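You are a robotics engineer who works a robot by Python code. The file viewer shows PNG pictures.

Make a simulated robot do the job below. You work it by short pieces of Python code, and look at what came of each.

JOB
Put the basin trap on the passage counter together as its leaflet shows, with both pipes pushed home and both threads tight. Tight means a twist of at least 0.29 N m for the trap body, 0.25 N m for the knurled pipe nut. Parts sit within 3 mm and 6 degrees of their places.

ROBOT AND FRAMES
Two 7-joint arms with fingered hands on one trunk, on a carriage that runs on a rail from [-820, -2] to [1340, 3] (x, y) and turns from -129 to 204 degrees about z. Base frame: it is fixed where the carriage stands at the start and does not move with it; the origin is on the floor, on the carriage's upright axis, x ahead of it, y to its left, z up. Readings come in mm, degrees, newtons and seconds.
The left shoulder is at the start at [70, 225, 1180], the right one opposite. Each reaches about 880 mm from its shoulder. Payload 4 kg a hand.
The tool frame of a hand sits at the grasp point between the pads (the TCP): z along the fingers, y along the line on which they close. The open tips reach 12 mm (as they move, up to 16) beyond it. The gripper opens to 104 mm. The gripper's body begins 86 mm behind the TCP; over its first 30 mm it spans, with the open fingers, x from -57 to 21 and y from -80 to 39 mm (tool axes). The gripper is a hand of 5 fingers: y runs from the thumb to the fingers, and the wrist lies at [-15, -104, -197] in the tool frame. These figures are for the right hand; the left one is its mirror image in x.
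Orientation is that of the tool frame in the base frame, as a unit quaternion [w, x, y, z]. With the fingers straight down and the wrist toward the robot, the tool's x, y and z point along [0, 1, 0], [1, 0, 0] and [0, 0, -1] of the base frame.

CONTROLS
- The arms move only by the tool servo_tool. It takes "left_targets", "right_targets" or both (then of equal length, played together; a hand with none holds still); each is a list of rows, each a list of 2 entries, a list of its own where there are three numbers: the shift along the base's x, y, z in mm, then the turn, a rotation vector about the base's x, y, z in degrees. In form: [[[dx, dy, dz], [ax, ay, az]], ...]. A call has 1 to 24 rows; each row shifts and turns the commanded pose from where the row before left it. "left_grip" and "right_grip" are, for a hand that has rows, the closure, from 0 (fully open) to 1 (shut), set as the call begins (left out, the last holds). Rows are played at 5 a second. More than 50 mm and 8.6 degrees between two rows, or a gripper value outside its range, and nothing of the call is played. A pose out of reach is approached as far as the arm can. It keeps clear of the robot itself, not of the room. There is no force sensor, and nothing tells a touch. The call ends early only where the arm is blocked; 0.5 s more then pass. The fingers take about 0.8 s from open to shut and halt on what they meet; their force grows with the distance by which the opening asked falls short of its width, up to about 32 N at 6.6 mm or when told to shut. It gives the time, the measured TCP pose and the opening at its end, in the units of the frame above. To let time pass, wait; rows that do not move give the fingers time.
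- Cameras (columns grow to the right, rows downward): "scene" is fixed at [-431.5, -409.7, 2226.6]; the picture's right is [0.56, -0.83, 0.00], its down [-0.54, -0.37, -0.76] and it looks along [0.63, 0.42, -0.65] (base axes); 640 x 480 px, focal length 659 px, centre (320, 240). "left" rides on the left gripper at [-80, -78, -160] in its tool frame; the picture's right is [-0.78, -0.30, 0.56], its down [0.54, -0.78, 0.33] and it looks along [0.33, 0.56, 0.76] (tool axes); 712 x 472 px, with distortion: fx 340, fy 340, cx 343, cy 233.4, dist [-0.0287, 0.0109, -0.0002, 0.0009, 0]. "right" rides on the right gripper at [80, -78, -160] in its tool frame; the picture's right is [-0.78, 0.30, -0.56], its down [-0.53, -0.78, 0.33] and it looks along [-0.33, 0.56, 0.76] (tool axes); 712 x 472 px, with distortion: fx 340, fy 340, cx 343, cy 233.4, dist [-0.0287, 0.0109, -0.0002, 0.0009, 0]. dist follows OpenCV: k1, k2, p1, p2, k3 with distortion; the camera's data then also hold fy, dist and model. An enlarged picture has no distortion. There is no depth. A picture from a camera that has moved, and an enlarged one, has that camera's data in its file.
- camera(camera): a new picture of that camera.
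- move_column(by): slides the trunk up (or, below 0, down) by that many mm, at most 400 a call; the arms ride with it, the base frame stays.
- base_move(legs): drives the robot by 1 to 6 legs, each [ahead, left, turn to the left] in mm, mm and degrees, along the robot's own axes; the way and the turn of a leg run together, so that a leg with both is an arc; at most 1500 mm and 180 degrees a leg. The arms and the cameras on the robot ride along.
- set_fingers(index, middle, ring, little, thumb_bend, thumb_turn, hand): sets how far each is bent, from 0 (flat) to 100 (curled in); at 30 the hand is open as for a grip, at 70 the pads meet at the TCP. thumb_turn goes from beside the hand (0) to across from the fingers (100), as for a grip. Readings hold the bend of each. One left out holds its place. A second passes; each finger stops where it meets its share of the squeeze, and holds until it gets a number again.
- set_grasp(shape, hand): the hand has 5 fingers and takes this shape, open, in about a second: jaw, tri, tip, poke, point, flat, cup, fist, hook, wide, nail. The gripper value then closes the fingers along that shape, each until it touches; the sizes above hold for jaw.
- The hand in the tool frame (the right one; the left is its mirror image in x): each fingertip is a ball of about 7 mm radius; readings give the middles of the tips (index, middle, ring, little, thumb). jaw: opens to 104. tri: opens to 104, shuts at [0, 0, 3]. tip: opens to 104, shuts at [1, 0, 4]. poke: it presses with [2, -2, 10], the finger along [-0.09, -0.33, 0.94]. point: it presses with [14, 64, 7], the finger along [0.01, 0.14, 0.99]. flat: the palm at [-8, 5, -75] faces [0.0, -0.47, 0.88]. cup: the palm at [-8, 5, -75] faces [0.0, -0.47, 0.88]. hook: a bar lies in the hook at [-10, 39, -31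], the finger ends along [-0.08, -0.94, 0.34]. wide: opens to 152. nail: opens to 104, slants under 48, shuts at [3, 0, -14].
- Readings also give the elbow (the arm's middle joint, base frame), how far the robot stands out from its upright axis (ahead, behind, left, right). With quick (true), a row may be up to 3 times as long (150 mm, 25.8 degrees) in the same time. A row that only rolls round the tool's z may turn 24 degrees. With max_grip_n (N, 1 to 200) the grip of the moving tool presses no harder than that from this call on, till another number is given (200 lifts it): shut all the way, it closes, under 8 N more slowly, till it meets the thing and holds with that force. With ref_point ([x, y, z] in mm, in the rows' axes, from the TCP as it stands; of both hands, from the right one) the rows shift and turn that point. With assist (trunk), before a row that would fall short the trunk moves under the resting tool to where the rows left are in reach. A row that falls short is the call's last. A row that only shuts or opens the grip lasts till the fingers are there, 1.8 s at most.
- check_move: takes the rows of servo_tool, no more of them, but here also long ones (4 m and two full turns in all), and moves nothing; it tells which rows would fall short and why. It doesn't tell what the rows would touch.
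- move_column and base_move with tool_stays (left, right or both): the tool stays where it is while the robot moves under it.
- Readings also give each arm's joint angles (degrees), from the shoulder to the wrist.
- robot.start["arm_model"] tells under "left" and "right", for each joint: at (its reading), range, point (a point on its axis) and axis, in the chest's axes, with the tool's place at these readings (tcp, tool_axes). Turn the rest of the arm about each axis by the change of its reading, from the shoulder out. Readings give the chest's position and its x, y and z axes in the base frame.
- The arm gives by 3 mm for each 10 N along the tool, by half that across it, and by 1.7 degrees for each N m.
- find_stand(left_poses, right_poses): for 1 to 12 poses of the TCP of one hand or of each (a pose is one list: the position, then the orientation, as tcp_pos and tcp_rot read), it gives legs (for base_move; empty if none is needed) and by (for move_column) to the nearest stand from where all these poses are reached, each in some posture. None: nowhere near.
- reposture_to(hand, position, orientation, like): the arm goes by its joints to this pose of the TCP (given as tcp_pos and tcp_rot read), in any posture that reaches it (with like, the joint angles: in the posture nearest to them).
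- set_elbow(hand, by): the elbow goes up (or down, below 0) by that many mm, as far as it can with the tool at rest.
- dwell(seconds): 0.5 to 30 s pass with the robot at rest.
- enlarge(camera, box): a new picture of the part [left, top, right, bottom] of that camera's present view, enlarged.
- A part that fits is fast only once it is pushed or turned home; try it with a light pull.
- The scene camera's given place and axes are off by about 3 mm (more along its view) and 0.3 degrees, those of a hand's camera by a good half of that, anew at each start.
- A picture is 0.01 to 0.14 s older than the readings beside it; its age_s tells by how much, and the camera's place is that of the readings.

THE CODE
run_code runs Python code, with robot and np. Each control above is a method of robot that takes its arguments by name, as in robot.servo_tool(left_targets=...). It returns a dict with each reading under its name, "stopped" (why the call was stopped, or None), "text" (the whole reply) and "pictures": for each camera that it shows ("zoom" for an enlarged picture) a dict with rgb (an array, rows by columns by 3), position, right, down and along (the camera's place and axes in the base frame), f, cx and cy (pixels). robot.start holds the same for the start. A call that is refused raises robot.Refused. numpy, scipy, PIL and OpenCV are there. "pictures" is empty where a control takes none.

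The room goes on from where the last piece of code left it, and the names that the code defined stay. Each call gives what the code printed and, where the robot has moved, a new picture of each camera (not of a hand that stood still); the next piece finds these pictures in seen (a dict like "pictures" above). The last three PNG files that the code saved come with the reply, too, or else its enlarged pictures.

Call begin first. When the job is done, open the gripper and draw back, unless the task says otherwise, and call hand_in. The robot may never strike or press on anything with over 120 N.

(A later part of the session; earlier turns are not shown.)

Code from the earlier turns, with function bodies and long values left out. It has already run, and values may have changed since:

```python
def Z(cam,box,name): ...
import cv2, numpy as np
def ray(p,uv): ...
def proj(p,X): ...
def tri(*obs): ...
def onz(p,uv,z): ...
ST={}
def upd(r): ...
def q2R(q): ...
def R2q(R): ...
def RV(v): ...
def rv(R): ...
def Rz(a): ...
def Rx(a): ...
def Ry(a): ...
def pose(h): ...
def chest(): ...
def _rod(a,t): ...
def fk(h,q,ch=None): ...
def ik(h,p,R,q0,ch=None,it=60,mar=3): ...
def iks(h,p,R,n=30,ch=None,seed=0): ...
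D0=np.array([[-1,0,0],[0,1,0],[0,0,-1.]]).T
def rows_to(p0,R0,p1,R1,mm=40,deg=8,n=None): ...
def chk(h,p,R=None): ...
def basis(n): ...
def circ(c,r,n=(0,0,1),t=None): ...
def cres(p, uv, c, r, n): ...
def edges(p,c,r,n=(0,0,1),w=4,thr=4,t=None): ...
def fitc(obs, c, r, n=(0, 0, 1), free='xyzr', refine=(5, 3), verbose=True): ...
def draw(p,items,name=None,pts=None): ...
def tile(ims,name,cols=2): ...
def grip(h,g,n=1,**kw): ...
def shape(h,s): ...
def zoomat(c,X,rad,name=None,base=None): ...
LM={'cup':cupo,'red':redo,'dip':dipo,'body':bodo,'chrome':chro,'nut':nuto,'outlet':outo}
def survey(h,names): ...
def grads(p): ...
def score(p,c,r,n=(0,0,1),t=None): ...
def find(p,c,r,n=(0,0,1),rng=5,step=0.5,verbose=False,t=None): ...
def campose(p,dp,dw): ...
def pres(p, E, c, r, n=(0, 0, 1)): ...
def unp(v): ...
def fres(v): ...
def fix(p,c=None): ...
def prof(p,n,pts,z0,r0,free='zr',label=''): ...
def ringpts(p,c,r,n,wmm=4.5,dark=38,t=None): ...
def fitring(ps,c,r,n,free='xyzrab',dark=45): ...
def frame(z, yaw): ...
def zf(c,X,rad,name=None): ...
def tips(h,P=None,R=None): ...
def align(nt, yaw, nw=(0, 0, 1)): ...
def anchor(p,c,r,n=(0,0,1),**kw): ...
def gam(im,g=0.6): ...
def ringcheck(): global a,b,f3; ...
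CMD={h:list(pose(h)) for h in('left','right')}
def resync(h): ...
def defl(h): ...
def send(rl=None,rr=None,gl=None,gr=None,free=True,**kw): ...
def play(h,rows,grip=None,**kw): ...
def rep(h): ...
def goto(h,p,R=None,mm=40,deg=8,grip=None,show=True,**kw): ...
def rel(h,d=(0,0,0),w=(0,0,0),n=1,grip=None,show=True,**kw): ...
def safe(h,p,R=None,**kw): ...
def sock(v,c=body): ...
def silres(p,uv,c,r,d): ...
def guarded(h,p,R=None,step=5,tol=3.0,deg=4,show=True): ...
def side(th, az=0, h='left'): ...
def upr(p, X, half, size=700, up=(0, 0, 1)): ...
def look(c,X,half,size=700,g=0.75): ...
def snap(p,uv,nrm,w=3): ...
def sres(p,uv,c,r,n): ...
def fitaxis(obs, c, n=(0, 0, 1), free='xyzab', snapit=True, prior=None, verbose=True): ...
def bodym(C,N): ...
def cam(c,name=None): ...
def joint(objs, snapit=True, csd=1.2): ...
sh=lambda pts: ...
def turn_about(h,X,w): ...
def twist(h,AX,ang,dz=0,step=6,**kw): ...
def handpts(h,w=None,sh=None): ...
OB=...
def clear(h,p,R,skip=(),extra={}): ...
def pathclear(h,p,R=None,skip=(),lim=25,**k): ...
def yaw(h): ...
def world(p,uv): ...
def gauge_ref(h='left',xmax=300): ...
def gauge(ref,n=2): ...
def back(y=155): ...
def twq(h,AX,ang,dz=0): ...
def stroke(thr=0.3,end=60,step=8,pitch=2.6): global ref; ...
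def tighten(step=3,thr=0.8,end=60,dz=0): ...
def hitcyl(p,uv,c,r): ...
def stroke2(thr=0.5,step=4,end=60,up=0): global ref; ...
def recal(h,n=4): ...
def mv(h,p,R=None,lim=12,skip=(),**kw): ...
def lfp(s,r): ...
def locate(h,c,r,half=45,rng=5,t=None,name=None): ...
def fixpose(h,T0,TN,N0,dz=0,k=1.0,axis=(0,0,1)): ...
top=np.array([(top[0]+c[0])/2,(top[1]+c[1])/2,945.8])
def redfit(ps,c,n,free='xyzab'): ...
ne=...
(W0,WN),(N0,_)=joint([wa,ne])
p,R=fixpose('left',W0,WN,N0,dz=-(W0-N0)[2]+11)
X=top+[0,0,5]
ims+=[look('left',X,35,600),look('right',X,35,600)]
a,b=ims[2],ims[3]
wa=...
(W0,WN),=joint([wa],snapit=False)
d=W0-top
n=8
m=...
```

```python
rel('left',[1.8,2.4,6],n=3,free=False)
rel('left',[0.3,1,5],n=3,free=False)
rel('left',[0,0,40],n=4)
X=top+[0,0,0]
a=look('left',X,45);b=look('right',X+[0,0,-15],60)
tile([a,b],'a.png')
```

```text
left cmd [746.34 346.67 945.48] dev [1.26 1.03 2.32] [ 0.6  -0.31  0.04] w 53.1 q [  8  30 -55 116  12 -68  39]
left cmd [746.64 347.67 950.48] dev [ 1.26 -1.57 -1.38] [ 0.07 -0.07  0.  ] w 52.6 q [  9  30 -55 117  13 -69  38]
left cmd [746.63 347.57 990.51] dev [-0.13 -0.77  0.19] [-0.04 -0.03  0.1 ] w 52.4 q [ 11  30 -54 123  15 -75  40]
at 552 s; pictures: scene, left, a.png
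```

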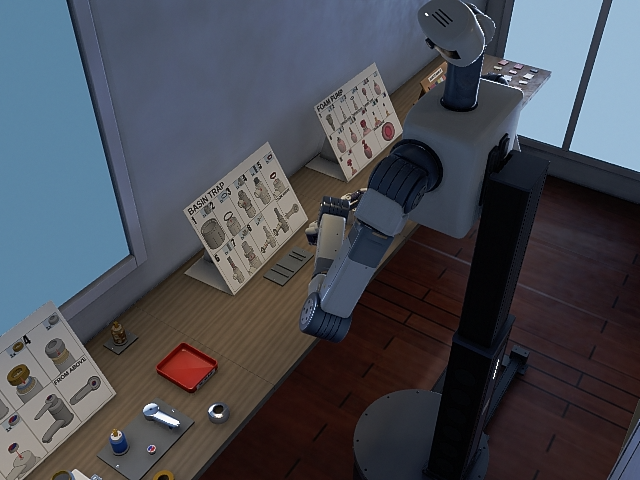

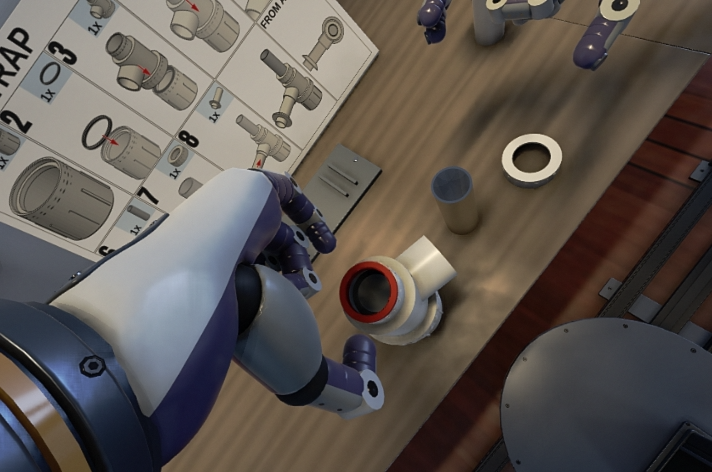

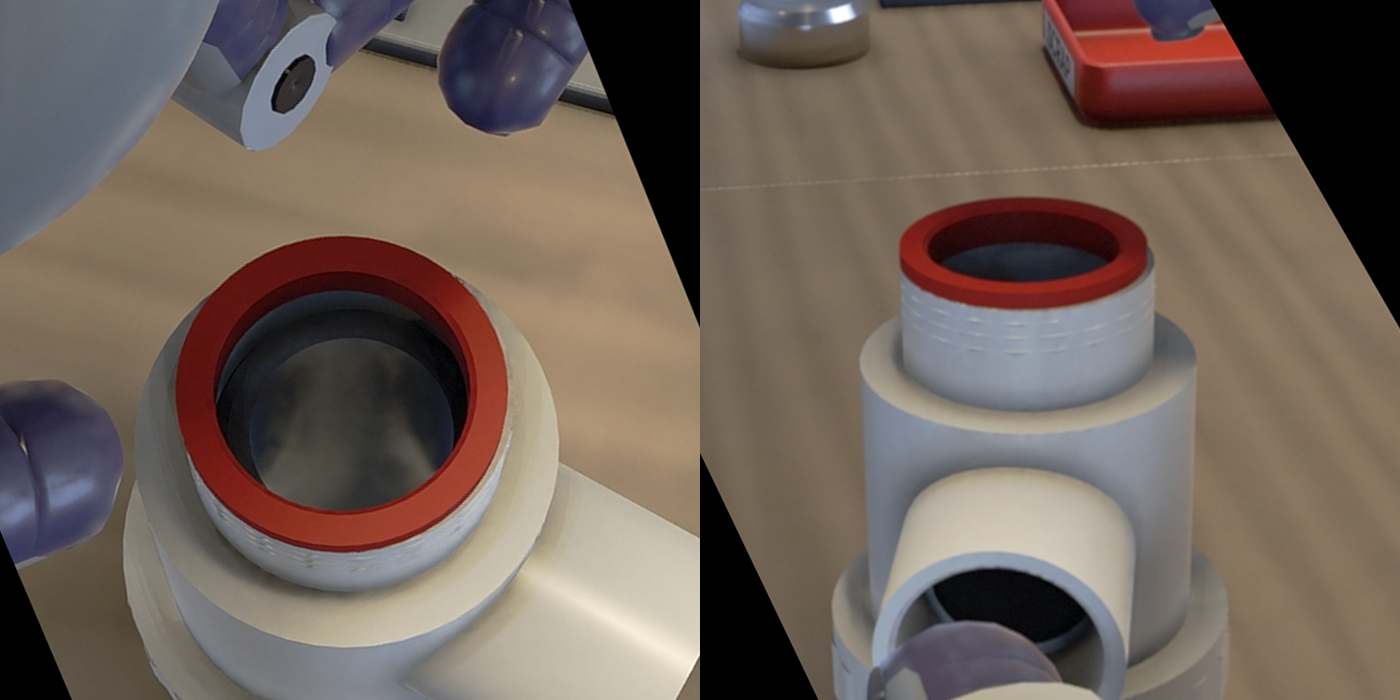

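```python
wa=dict(c=top+[0,-3,2.8],n=(0,0,1),sd=(5,2,2),obs=[(a,'c',0,21,[(176,385),(225,283),(343,236),(455,278),(510,385),(470,490),(345,546),(220,495)]),(b,'c',0,21,sh([(900,245),(945,210),(1025,197),(1105,211),(1147,245),(1100,283),(1025,293),(945,282)]))])
ne=dict(c=top+[0,-3,0],n=(0,0,1),sd=(5,0.5,0.1),obs=[(a,'c',-17.3,28.8,[(136,450),(200,590),(345,647),(490,595),(559,440)]),(b,'c',-17.3,28.8,sh([(861,365),(920,415),(1030,434),(1140,414),(1196,365)])),(b,'s',-8,21.45,sh([(902,300),(904,355),(1155,300),(1153,355)]))])
(W0,WN),(N0,_)=joint([wa,ne]);print(W0-N0);top=N0.copy();top[2]=945.8
def setasm(top,az=-9,h=0):
    OB['asm']=(top[0],top[1],36,top[2]-62);OB['asm2']=(top[0],top[1],29,top[2]-17);OB['asm3']=(top[0],top[1],22,top[2]+3);OB['sock']=(top[0]+38*np.cos(np.radians(az)),top[1]+38*np.sin(np.radians(az)),24,top[2]-24)
    if h: OB['asm4']=(top[0],top[1],16,h)
setasm(top)
mv('left',[640,370,1010],Rz(-50)@D0,mm=25,deg=6)
shape('left','tri');grip('left',0)
mv('left',[590,362,950],side(30),mm=25,deg=6)
mv('left',[600,362,915],side(12),mm=15,deg=5)
mv('right',[930,385,1030],side(40,180,'right'),mm=25,deg=6)
Rc=Rz(50)@D0
mv('right',[880,375,1000],Rc,mm=25,deg=6)
grip('right',0.35)
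chrome=LM['chrome'][0].copy()
mv('right',[chrome[0],chrome[1],960],Rc,mm=15)
c1,n,q,z=locate('right',chrome,16,name='a.png')
```

```text
obj 0 [748.79 354.78 949.27] tilt [-0.34  0.07] [0.6, 0.5]
obj 1 [749.3  355.24 945.78] tilt [-0. -0.] [0.6, 0.3, 0.5]
shifts [-1.2  1.1  0.8  1.3 -0.7 -1. ]
[-0.51 -0.46  3.48]
clear left {}
left cmd [ 639.91  370.06 1009.91] dev [-0.61  0.44 -0.61] [0.22 0.01 0.09] w 52.4 q [ 15  56 -53 126  37 -49  11]
clear left {}
left cmd [590.04 361.86 949.81] dev [ 0.26 -0.96 -1.31] [-0.1  -0.23  0.17] w 102.0 q [-21  46 -21  96 132 -25 -38]
clear left {}
left cmd [600.16 361.91 914.9 ] dev [ 1.14 -0.61 -0.7 ] [ 0.16 -0.2   0.13] w 102.0 q [-15  30 -15  73 140 -51 -48]
clear right {}
right cmd [ 929.91  385.12 1029.91] dev [-0.61  0.88 -0.61] [-0.09 -0.18  0.04] w 82.7 q [-23  38 -10 119  63 -34  24]
clear right {}
right cmd [880.01 375.19 999.9 ] dev [ 0.09  1.31 -0.7 ] [-0.05 -0.13  0.18] w 82.7 q [  4  38 -39 123  32 -62   0]
clear right {}
right cmd [852.74 368.96 959.87] dev [-0.44  0.24 -0.87] [-0.23 -0.22  0.05] w 67.3 q [  2  32 -43 117  26 -58  -1]
found [852.25 369.41 908.93] 120 0.25
at 566 s; pictures: scene, right, left, a.png
```

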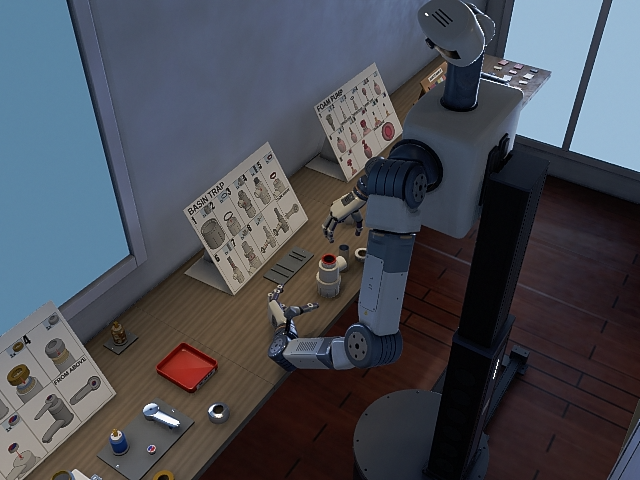

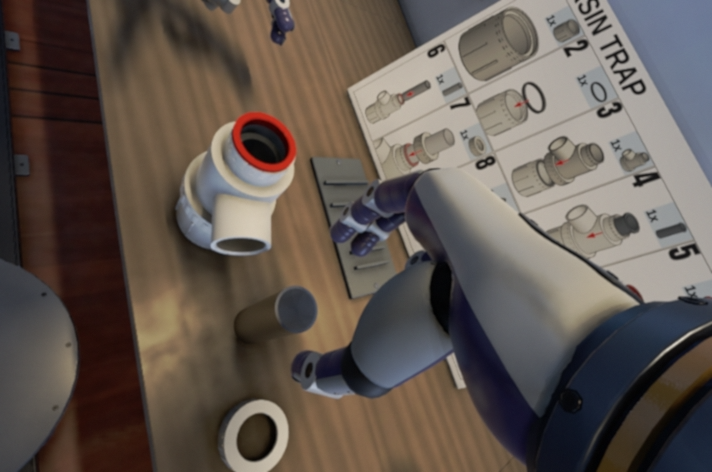

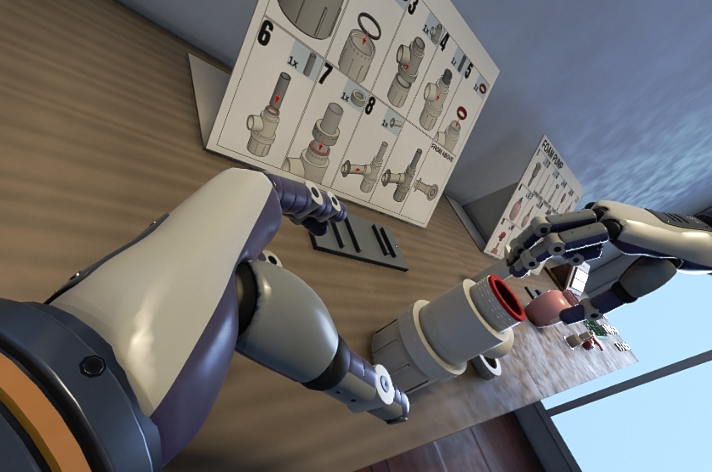

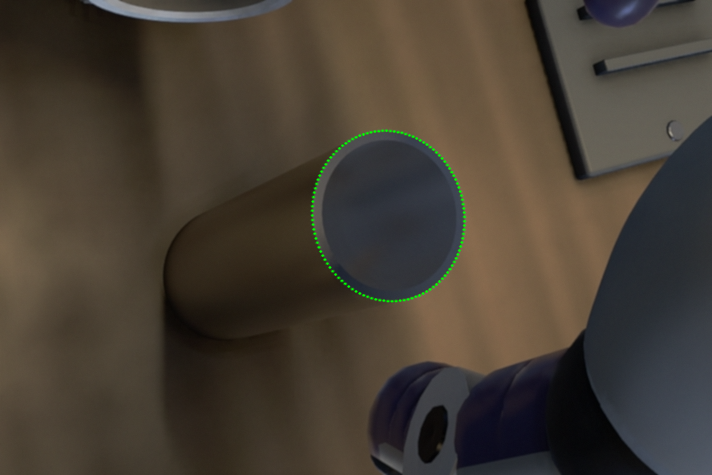

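```python
grip('right',0.42)
goto('right',[c1[0],c1[1],930],mm=12)
c2,n,q,z=locate('right',c1,16)
assert n>60 and np.linalg.norm(c2-c1)<3
chrome=(c1+c2+chrome)/3
tg=chrome+Rc@np.array([0,1.2,0]);tg[2]=897
print(pathclear('right',tg,skip=('chrome',)))
assert guarded('right',tg,step=5)
grip('right',0.58);b0=look('right',chrome+[0,0,-30],60,600)
grip('right',1,max_grip_n=7);grip('right',1,n=2);grip('right',1,max_grip_n=18);rep('right');print(ST['right_fingertips'])
b1=look('right',chrome+[0,0,-30],60,600)
rel('right',[0,0,15],n=3);rel('right',[0,0,135],n=7);OB.pop('chrome')
print(ST['right_fingertips'])
mv('right',[top[0],top[1],1047],mm=20)
X=top+[0,0,45]
a=look('left',X,75);b=look('right',X,75)
tile([b0,b1],'b.png');tile([a,b],'a.png')
```

```text
right cmd [852.19 369.46 929.96] dev [-0.39  0.34 -0.26] [-0.15 -0.06  0.04] w 59.9 q [  2  32 -44 112  25 -53  -2]
found [852.5  368.29 908.93] 120 0.54
clear right {'sock': (14.9, 1.0)}
{'sock': (14.9, 1.0)}
right cmd [851.6  369.64 897.  ] dev [ 0.4  -0.44 -1.8 ] [-0.15 -0.06  0.04] w 59.9 q [  1  30 -45 106  24 -48  -4]
right cmd [851.6  369.64 897.  ] dev [ 0.4  -0.54 -1.7 ] [-0.15 -0.06  0.04] w 22.5 q [  1  30 -45 106  24 -48  -4]
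[[9.0, 16.7, 4.3], [-9.8, 18.9, 3.4], [-25.2, -3.6, -64.9], [-37.1, -6.3, -70.3], [-0.9, -21.5, 2.6]]
right cmd [851.5  369.68 911.92] dev [-0.7   0.22 -0.52] [-0.13 -0.05  0.04] w 21.9 q [  1  31 -44 109  24 -50  -3]
right cmd [ 851.54  369.69 1046.87] dev [ 0.26  0.11 -0.37] [-0.12 -0.04  0.03] w 21.9 q [  8  34 -40 129  30 -72   4]
[[9.0, 16.7, 4.3], [-7.4, 19.2, 3.0], [-25.2, -3.6, -64.9], [-37.1, -6.3, -70.3], [-0.9, -21.5, 2.6]]
clear right {}
right cmd [ 749.3   355.3  1046.85] dev [-0.    0.4  -1.05] [-0.1  -0.04  0.03] w 21.2 q [ 11  17 -51 124  15 -80  10]
at 581 s; pictures: scene, right, b.png, a.png
```

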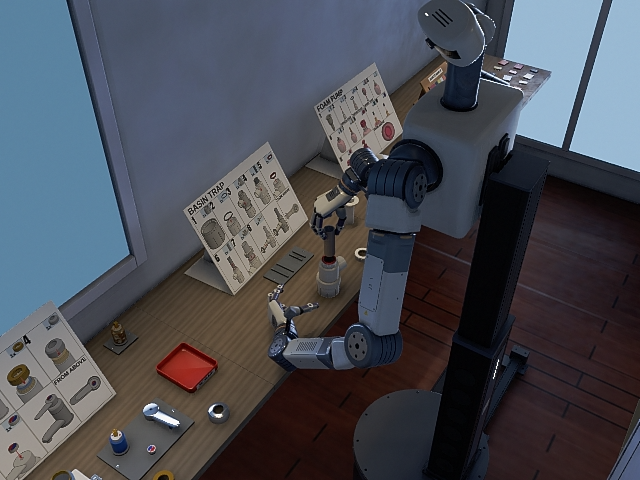

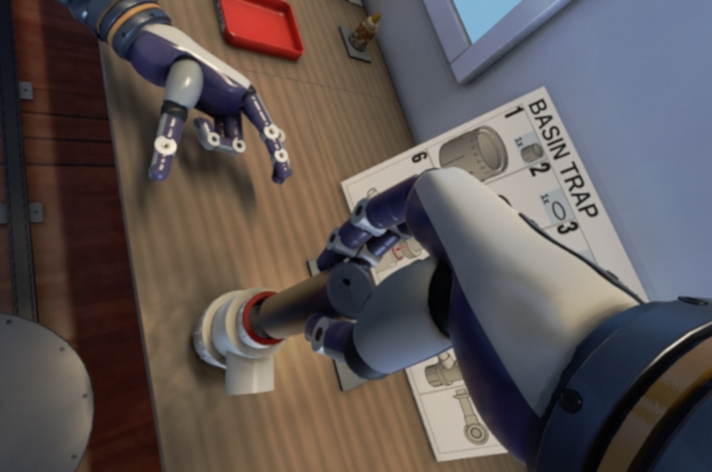

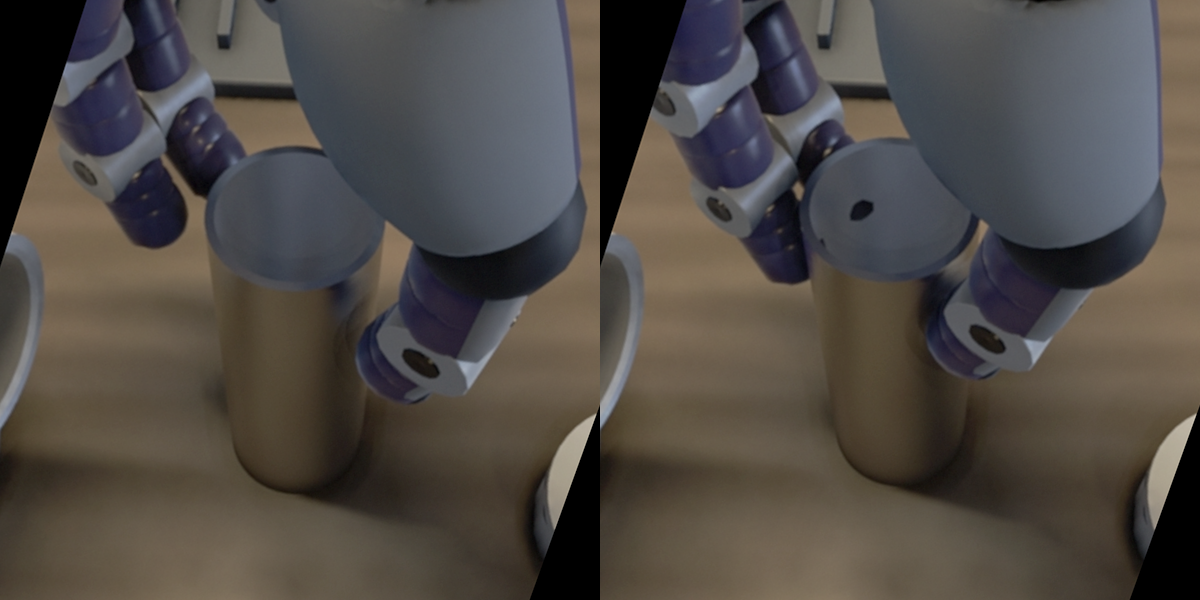

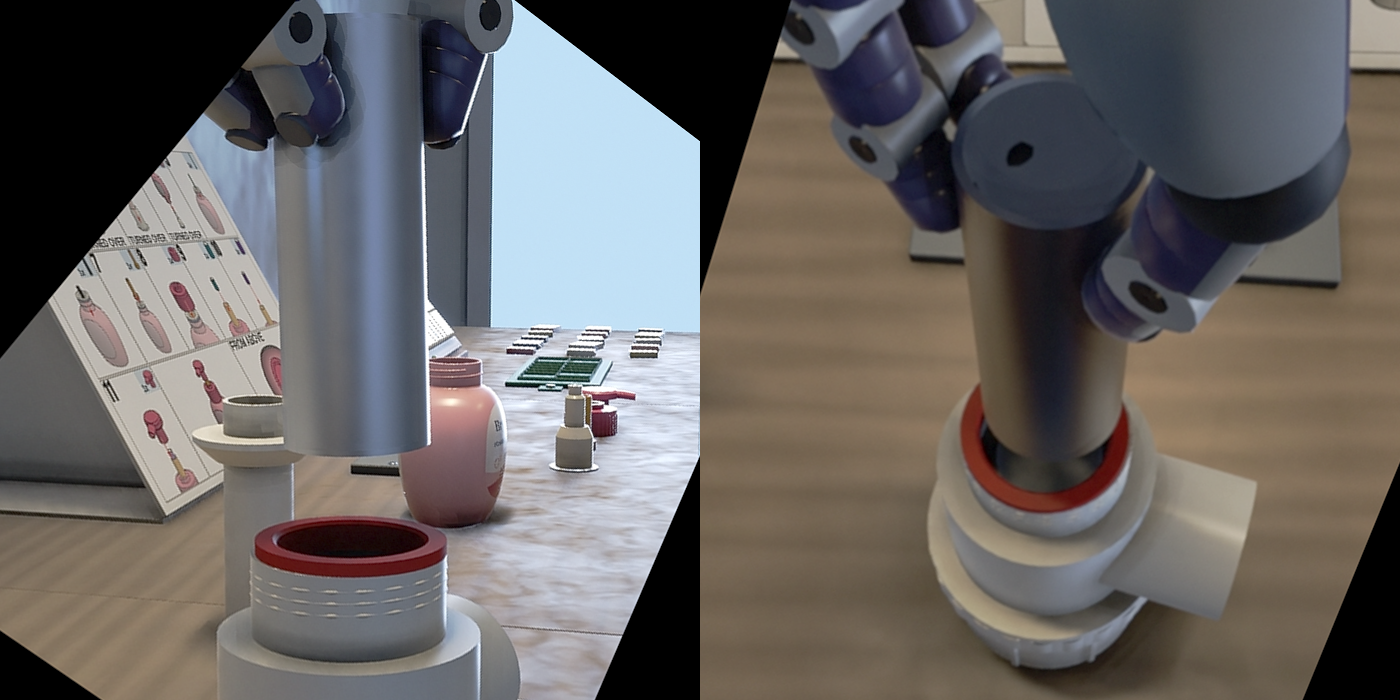

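```python
tu=dict(c=top+[0,0,24],n=(0,0,1),sd=(5,3,3),obs=[(a,'s',40,16,[(275,170),(279,280),(284,420),(425,170),(427,280),(430,430)]),(a,'c',0,16,[(300,453),(357,456),(415,451)]),
  (b,'c',89,16,sh([(954,150),(985,205),(1050,229),(1115,205),(985,97),(1030,76)])),(b,'s',40,16,sh([(964,260),(975,340),(984,410),(1126,350),(1122,405)])),(b,'c',0,16,sh([(1005,443),(1055,459),(1100,443)]))])
ne=dict(c=top+[0,0,3.3],n=(0,0,1),sd=(3,0.7,0.1),obs=[(a,'c',0,21,[(255,540),(290,556),(350,562),(410,556),(446,540),(410,522),(350,517),(290,523)]),(a,'s',-1.5,21,[(255,548),(446,548)]),(b,'c',0,21,sh([(961,435),(985,488),(1045,512),(1105,490),(1130,435)]))])
(T0,TN),(N0,_)=joint([tu,ne]);print(T0-N0)
p,R=fixpose('right',T0,TN,N0,dz=-(T0-N0)[2]+4)
goto('right',p,R,mm=5)
X=top+[0,0,25]
a=look('left',X,45);b=look('right',X,50)
tile([a,b],'a.png')
```

```text
obj 0 [751.46 354.02 970.06] tilt [-0.48  2.06] [1.0, 0.3, 1.9, 0.5, 1.3]
obj 1 [749.43 355.18 948.98] tilt [ 0.05 -0.01] [1.1, 0.4, 1.8]
shifts [-2.3 -0.4  0.1  1.5  0.5  0.2]
[ 2.03 -1.16 21.08]
right cmd [ 747.98  353.83 1029.8 ] dev [0.52 0.97 0.1 ] [-0.22  0.22  0.03] w 21.2 q [  9  18 -52 123  12 -75  10]
at 582 s; pictures: scene, right, a.png
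```

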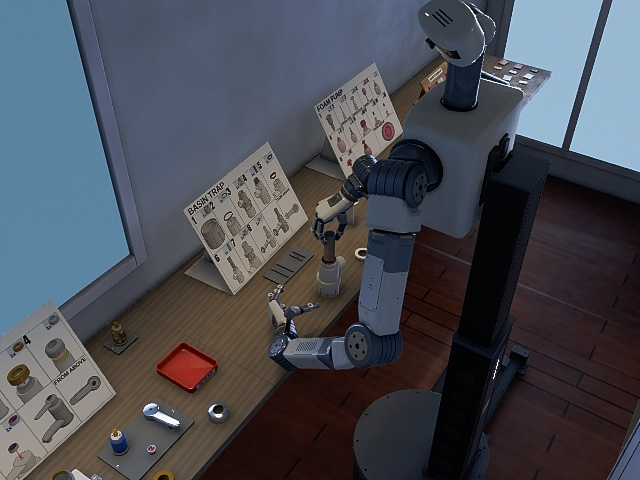

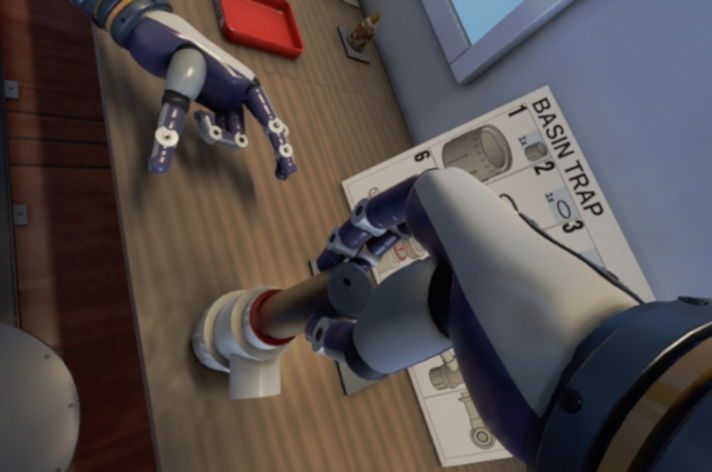

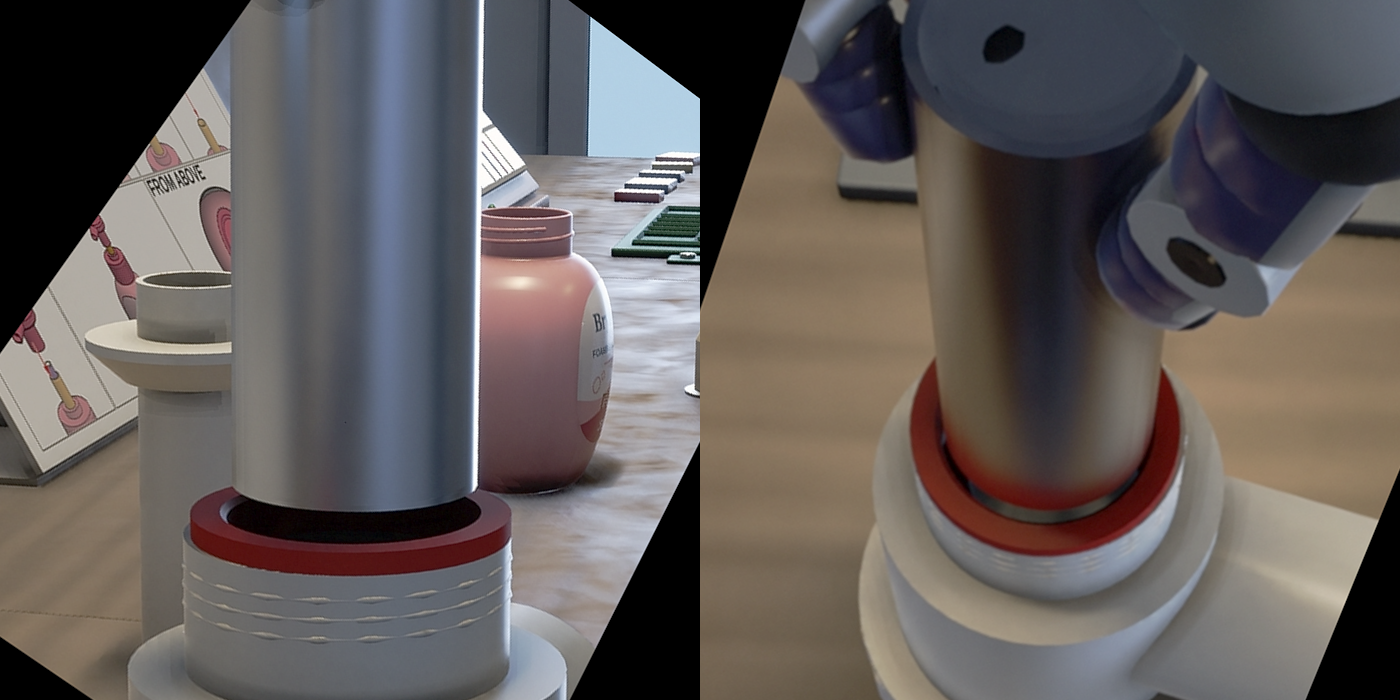

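```python
rel('right',[-0.2,0.85,-1.5],free=False)
ims=[look('left',X,45,500)]
for k in range(8):
    rel('right',[0,0,-1.5],free=False);d,w=defl('right')
    if k in(2,7): ims.append(look('left',X,45,500))
    if d[2]>3.5: break
ims+=[look('left',X,45,500),look('right',X,50,500)]
tile(ims,'a.png',3)
```

```text
right cmd [ 747.78  354.68 1028.3 ] dev [-0.08  0.32  0.  ] [-0.37  0.28  0.03] w 21.2 q [  9  18 -52 122  12 -74   9]
right cmd [ 747.78  354.68 1026.8 ] dev [-1.18  0.42  0.1 ] [-0.37  0.28 -0.07] w 21.0 q [  9  18 -52 122  12 -74   9]
right cmd [ 747.78  354.68 1025.3 ] dev [ 0.42  0.82 -0.6 ] [-0.37  0.28 -0.07] w 21.0 q [  9  18 -52 122  12 -74   9]
right cmd [ 747.78  354.68 1023.8 ] dev [-0.28  0.72 -0.9 ] [-0.37  0.28 -0.07] w 21.0 q [  9  18 -52 122  12 -74   9]
right cmd [ 747.78  354.68 1022.3 ] dev [ 0.52  0.62 -1.  ] [-0.37  0.28 -0.07] w 21.0 q [  9  18 -52 122  12 -73   9]
right cmd [ 747.78  354.68 1020.8 ] dev [-0.58  0.52 -0.8 ] [-0.37  0.28 -0.07] w 21.0 q [  9  18 -52 122  12 -73   9]
right cmd [ 747.78  354.68 1019.3 ] dev [ 0.52 -1.48 -0.7 ] [-0.37  0.28 -0.07] w 20.6 q [  8  18 -52 121  12 -73   9]
right cmd [ 747.78  354.68 1017.8 ] dev [ 0.52  0.32 -2.8 ] [-0.37  0.28  0.03] w 20.6 q [  8  18 -52 121  12 -72   9]
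right cmd [ 747.78  354.68 1016.3 ] dev [ 2.02  0.32 -0.3 ] [-0.37  0.28  0.03] w 20.6 q [  8  18 -52 121  12 -72   9]
at 587 s; pictures: scene, right, a.png
```

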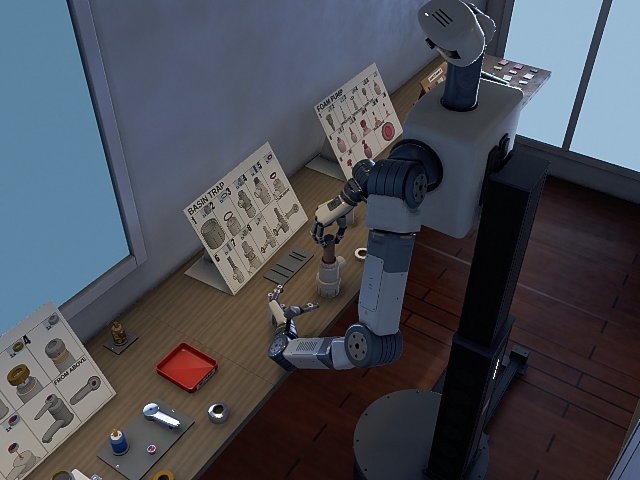

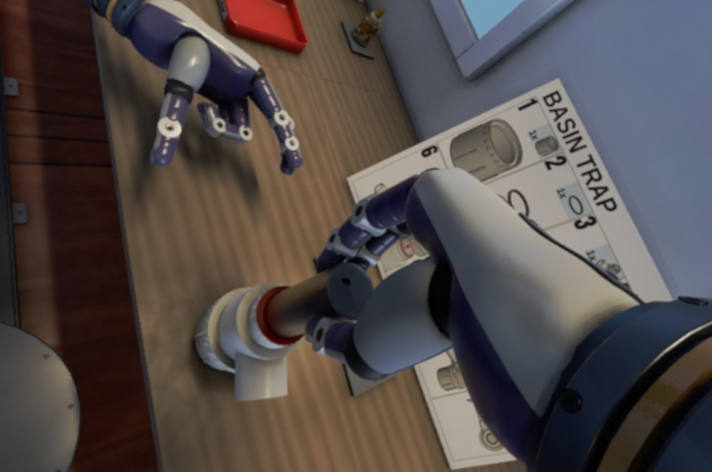

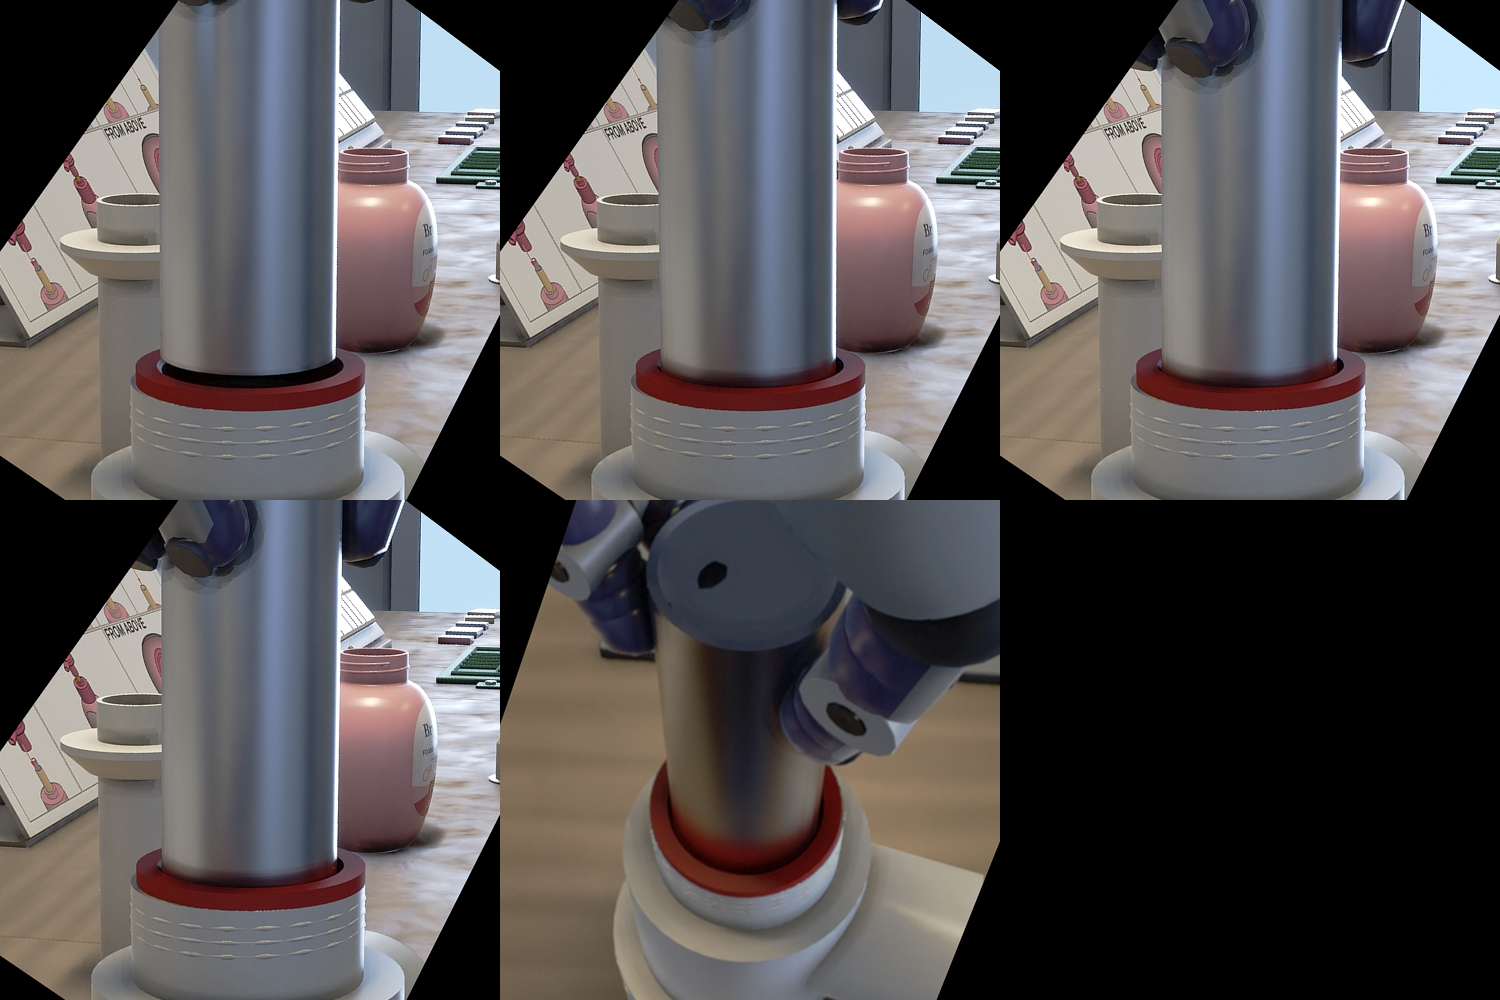

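```python
X=top+[0,0,40]
ims=[look('left',X,55,500)]
for k in range(12):
    rel('right',[0,0,-1.5],free=False);d,w=defl('right');print('   z',pose('right')[0][2])
    if k in(3,6): ims.append(look('left',X,55,500))
    if d[2]>5.5: break
ims+=[look('left',X,55,500),look('right',X,55,500)]
tile(ims,'a.png',3)
```

```text
right cmd [ 747.78  354.68 1014.8 ] dev [ 1.12 -0.88 -1.  ] [-0.37  0.28  0.03] w 20.6 q [  8  18 -52 121  12 -72   9]
   z 1013.8
right cmd [ 747.78  354.68 1013.3 ] dev [ 0.12 -0.48 -1.2 ] [-0.37  0.28  0.03] w 20.6 q [  8  19 -52 121  12 -72   9]
   z 1012.1
right cmd [ 747.78  354.68 1011.8 ] dev [0.02 0.72 0.1 ] [-0.37  0.28  0.03] w 20.6 q [  8  19 -52 120  12 -71   9]
   z 1011.9
right cmd [ 747.78  354.68 1010.3 ] dev [ 0.32  0.82 -1.  ] [-0.37  0.28  0.03] w 20.6 q [  8  19 -53 120  12 -71   9]
   z 1009.3
right cmd [ 747.78  354.68 1008.8 ] dev [ 0.52 -0.28 -0.4 ] [-0.37  0.28  0.03] w 20.6 q [  8  19 -53 120  12 -71   9]
   z 1008.4
right cmd [ 747.78  354.68 1007.3 ] dev [-0.58  0.62 -0.1 ] [-0.37  0.28  0.03] w 20.8 q [  8  19 -53 120  12 -71   9]
   z 1007.2
right cmd [ 747.78  354.68 1005.8 ] dev [-0.78  0.82  1.  ] [-0.22  0.22  0.03] w 20.8 q [  8  19 -53 120  12 -71   9]
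   z 1006.8
right cmd [ 747.78  354.68 1004.3 ] dev [ 0.02 -0.18  1.8 ] [0.19 0.16 0.03] w 20.9 q [  8  19 -53 120  11 -70   9]
   z 1006.1
right cmd [ 747.78  354.68 1002.8 ] dev [0.62 0.62 2.1 ] [0.25 0.31 0.03] w 20.9 q [  8  19 -53 120  11 -70   9]
   z 1004.9
right cmd [ 747.78  354.68 1001.3 ] dev [0.32 0.32 3.1 ] [0.25 0.31 0.03] w 20.8 q [  8  19 -53 120  11 -70   9]
   z 1004.4
right cmd [747.78 354.68 999.8 ] dev [-0.88  0.42  6.6 ] [0.35 0.36 0.13] w 21.4 q [  8  19 -53 120  11 -70   9]
   z 1006.4
at 592 s; pictures: scene, right, a.png
```

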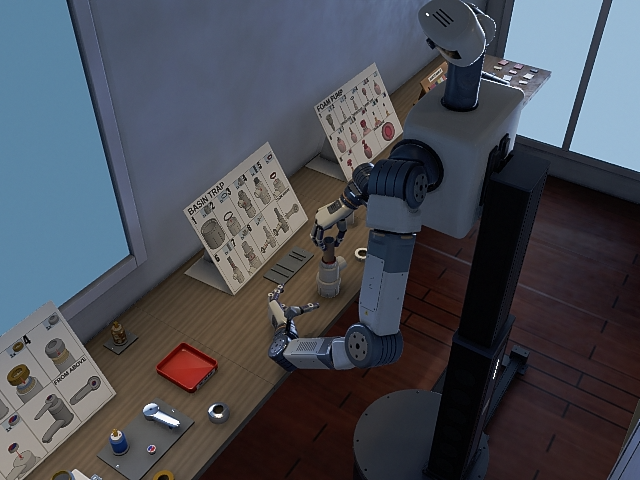

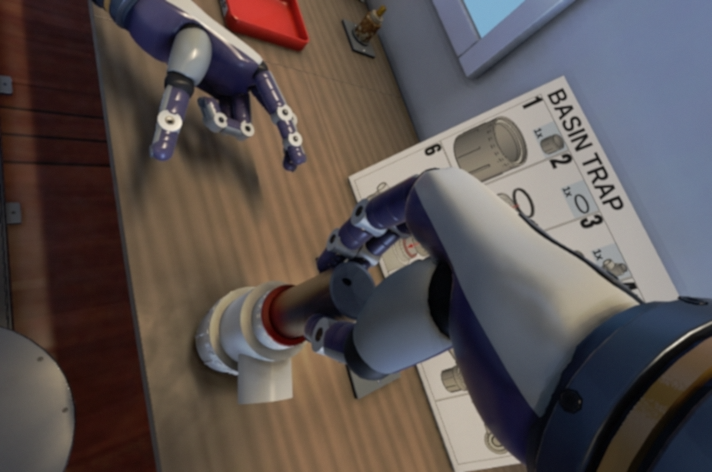

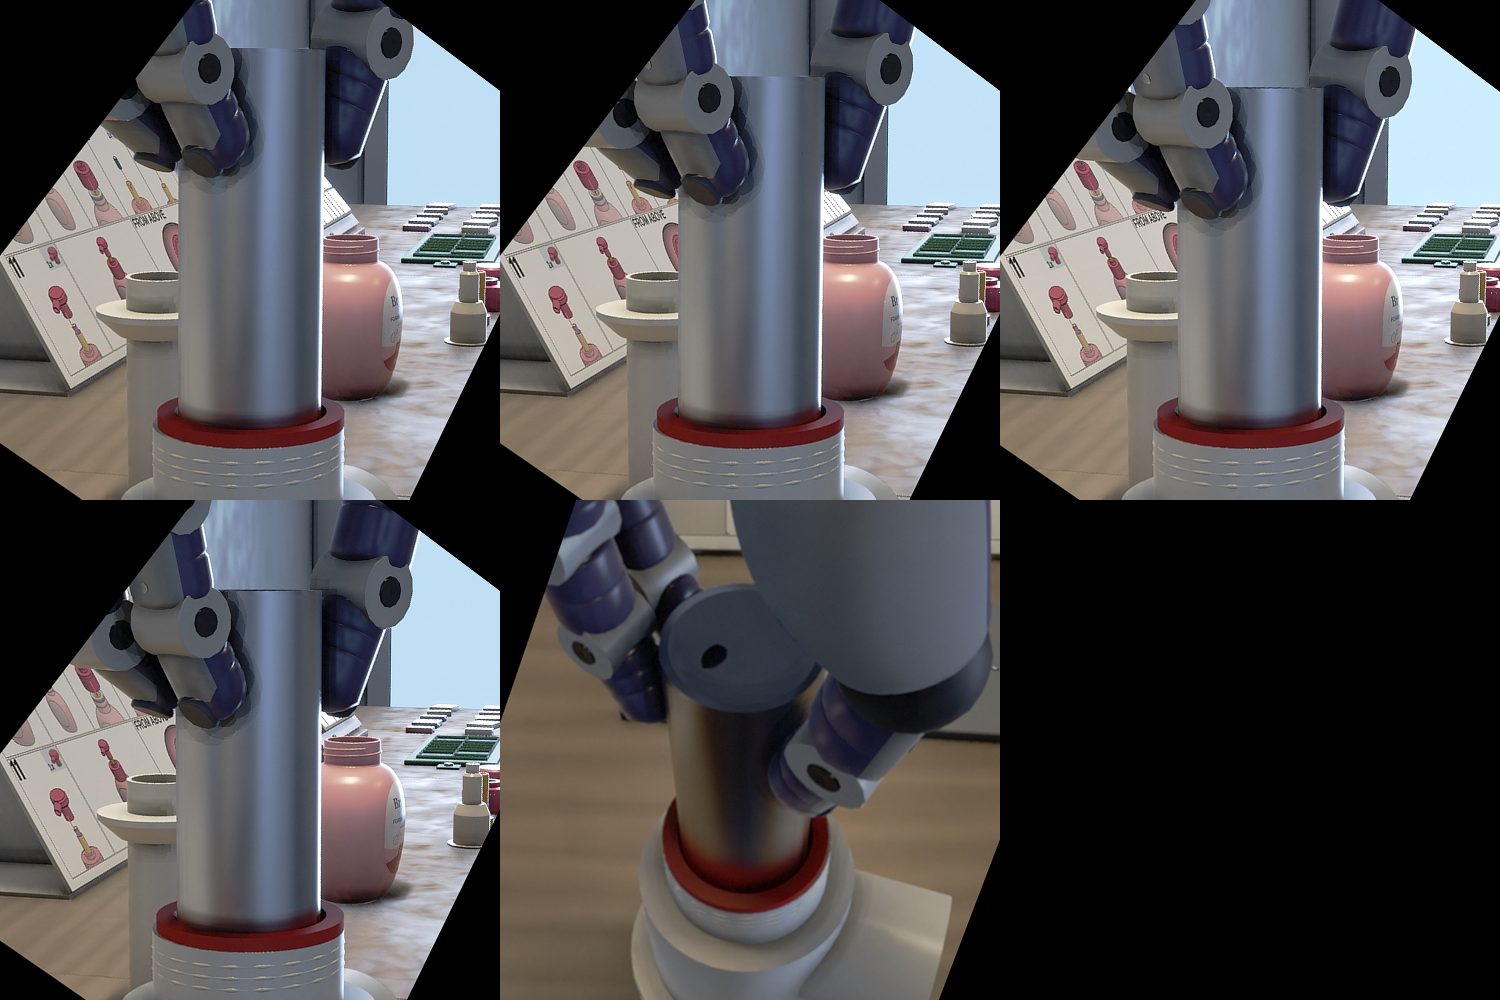

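```python
rel('right',[0,0,5.5],n=3,free=False)
grip('right',0.62);grip('right',0.35)
guarded('right',CMD['right'][0]+[0,0,30],step=10)
goto('right',CMD['right'][0]+[15,20,20],mm=20)
a=look('left',X,55);b=look('right',X,60)
tile([a,b],'a.png')
```

```text
right cmd [ 747.78  354.68 1005.3 ] dev [0.52 0.32 0.7 ] [0.19 0.16 0.18] w 21.5 q [  8  19 -53 120  11 -70   9]
right cmd [ 747.78  354.68 1035.3 ] dev [-0.78  0.02 -1.8 ] [0.14 0.01 0.02] w 69.0 q [  9  18 -52 123  12 -76  10]
right cmd [ 762.89  374.65 1055.25] dev [ 0.71 -0.25 -0.35] [-0.01  0.05  0.02] w 69.0 q [ 12  19 -49 124  18 -78   8]
at 597 s; pictures: scene, right, a.png
```

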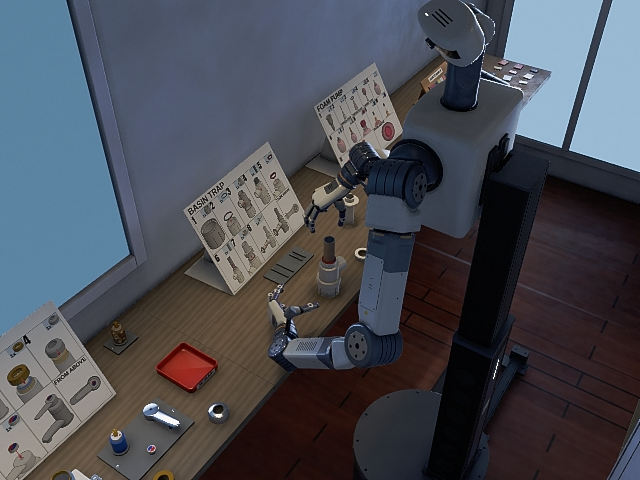

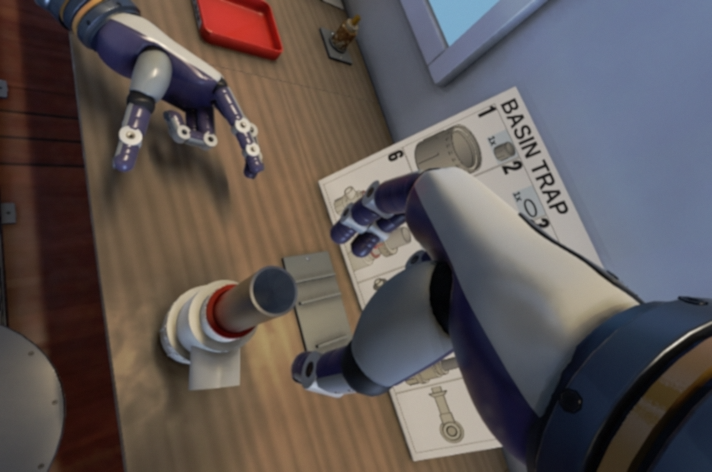

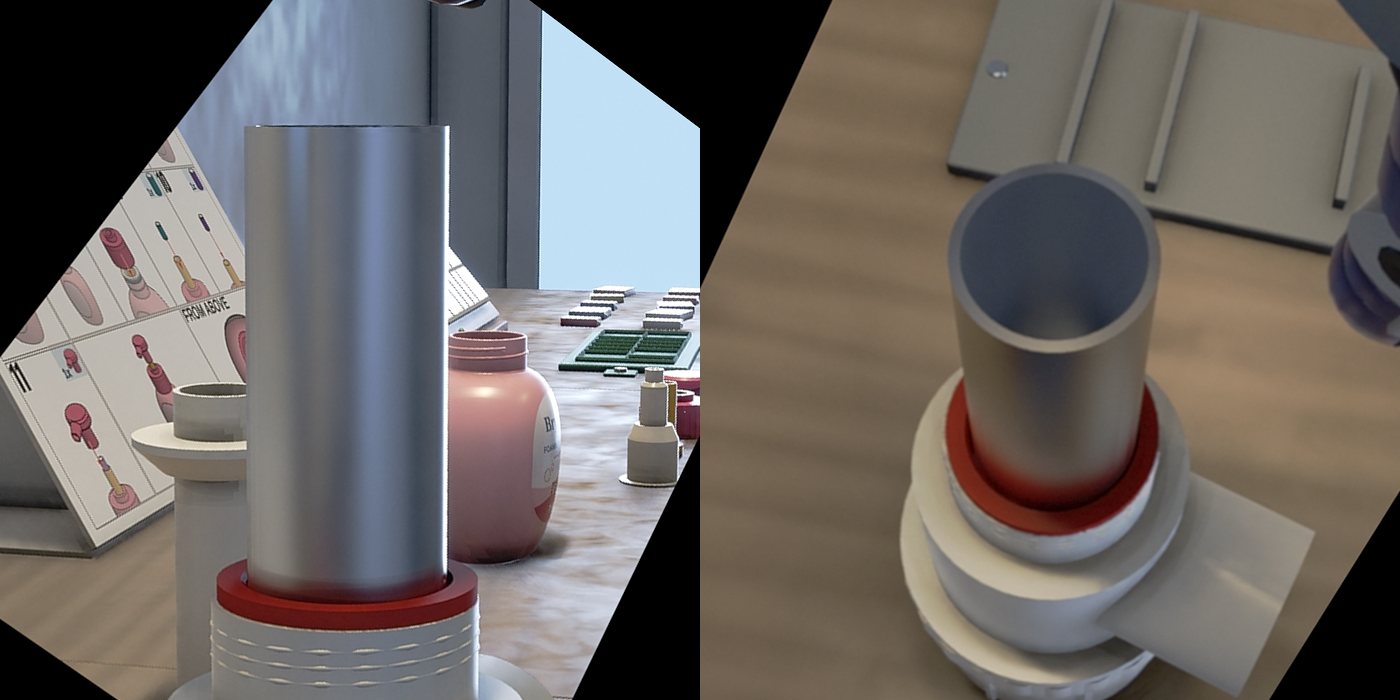

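```python
tu=dict(c=top+[0,0,74],n=(0,0,1),sd=(5,5,3),obs=[(a,'s',-40,16,[(245,140),(246,300),(248,540),(449,140),(448,300),(447,540)]),(a,'c',0,16,[(270,126),(347,126),(430,126)]),
  (b,'c',0,16,sh([(947,255),(980,185),(1055,162),(1130,187),(1161,255),(1130,325),(1053,353),(980,327)]))])
ne=dict(c=top+[0,0,3.3],n=(0,0,1),sd=(3,0.7,0.1),obs=[(a,'c',0,21,[(217,582),(260,603),(347,611),(430,604),(478,582)]),(a,'s',-1.5,21,[(217,592),(478,592)]),(b,'c',0,21,sh([(945,435),(975,500),(1050,531),(1125,503),(1159,435)]))])
(T0,TN),(N0,_)=joint([tu,ne]);print(T0-N0);pipetop=T0.copy();top[:2]=N0[:2]
setasm(top,h=1020)
nut=LM['nut'][0].copy()
mv('right',[860,360,1055],mm=25)
mv('right',[nut[0],nut[1],900],mm=20)
c1,n,q,z=locate('right',nut,25.5,half=50,name='a.png')
```

```text
obj 0 [ 750.4   355.76 1020.88] tilt [-0.31 -0.07] [0.4, 0.3, 1.0]
obj 1 [750.15 355.76 948.99] tilt [ 0. -0.] [0.1, 0.4, 0.8]
shifts [-0.8 -0.4  0.2  0.5  0.3  0.1]
[ 0.25  0.   71.89]
clear right {}
right cmd [ 859.99  360.   1054.81] dev [-0.09 -0.   -1.31] [-0.01  0.05  0.02] w 69.0 q [  5  36 -40 133  28 -70   5]
clear right {}
right cmd [934.75 349.08 899.82] dev [ 0.55  0.32 -1.22] [-0.01  0.04  0.15] w 69.0 q [ -6  44 -40 111  32 -38  -8]
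found [934.87 348.4  836.13] 118 0.68
at 601 s; pictures: scene, right, a.png
```

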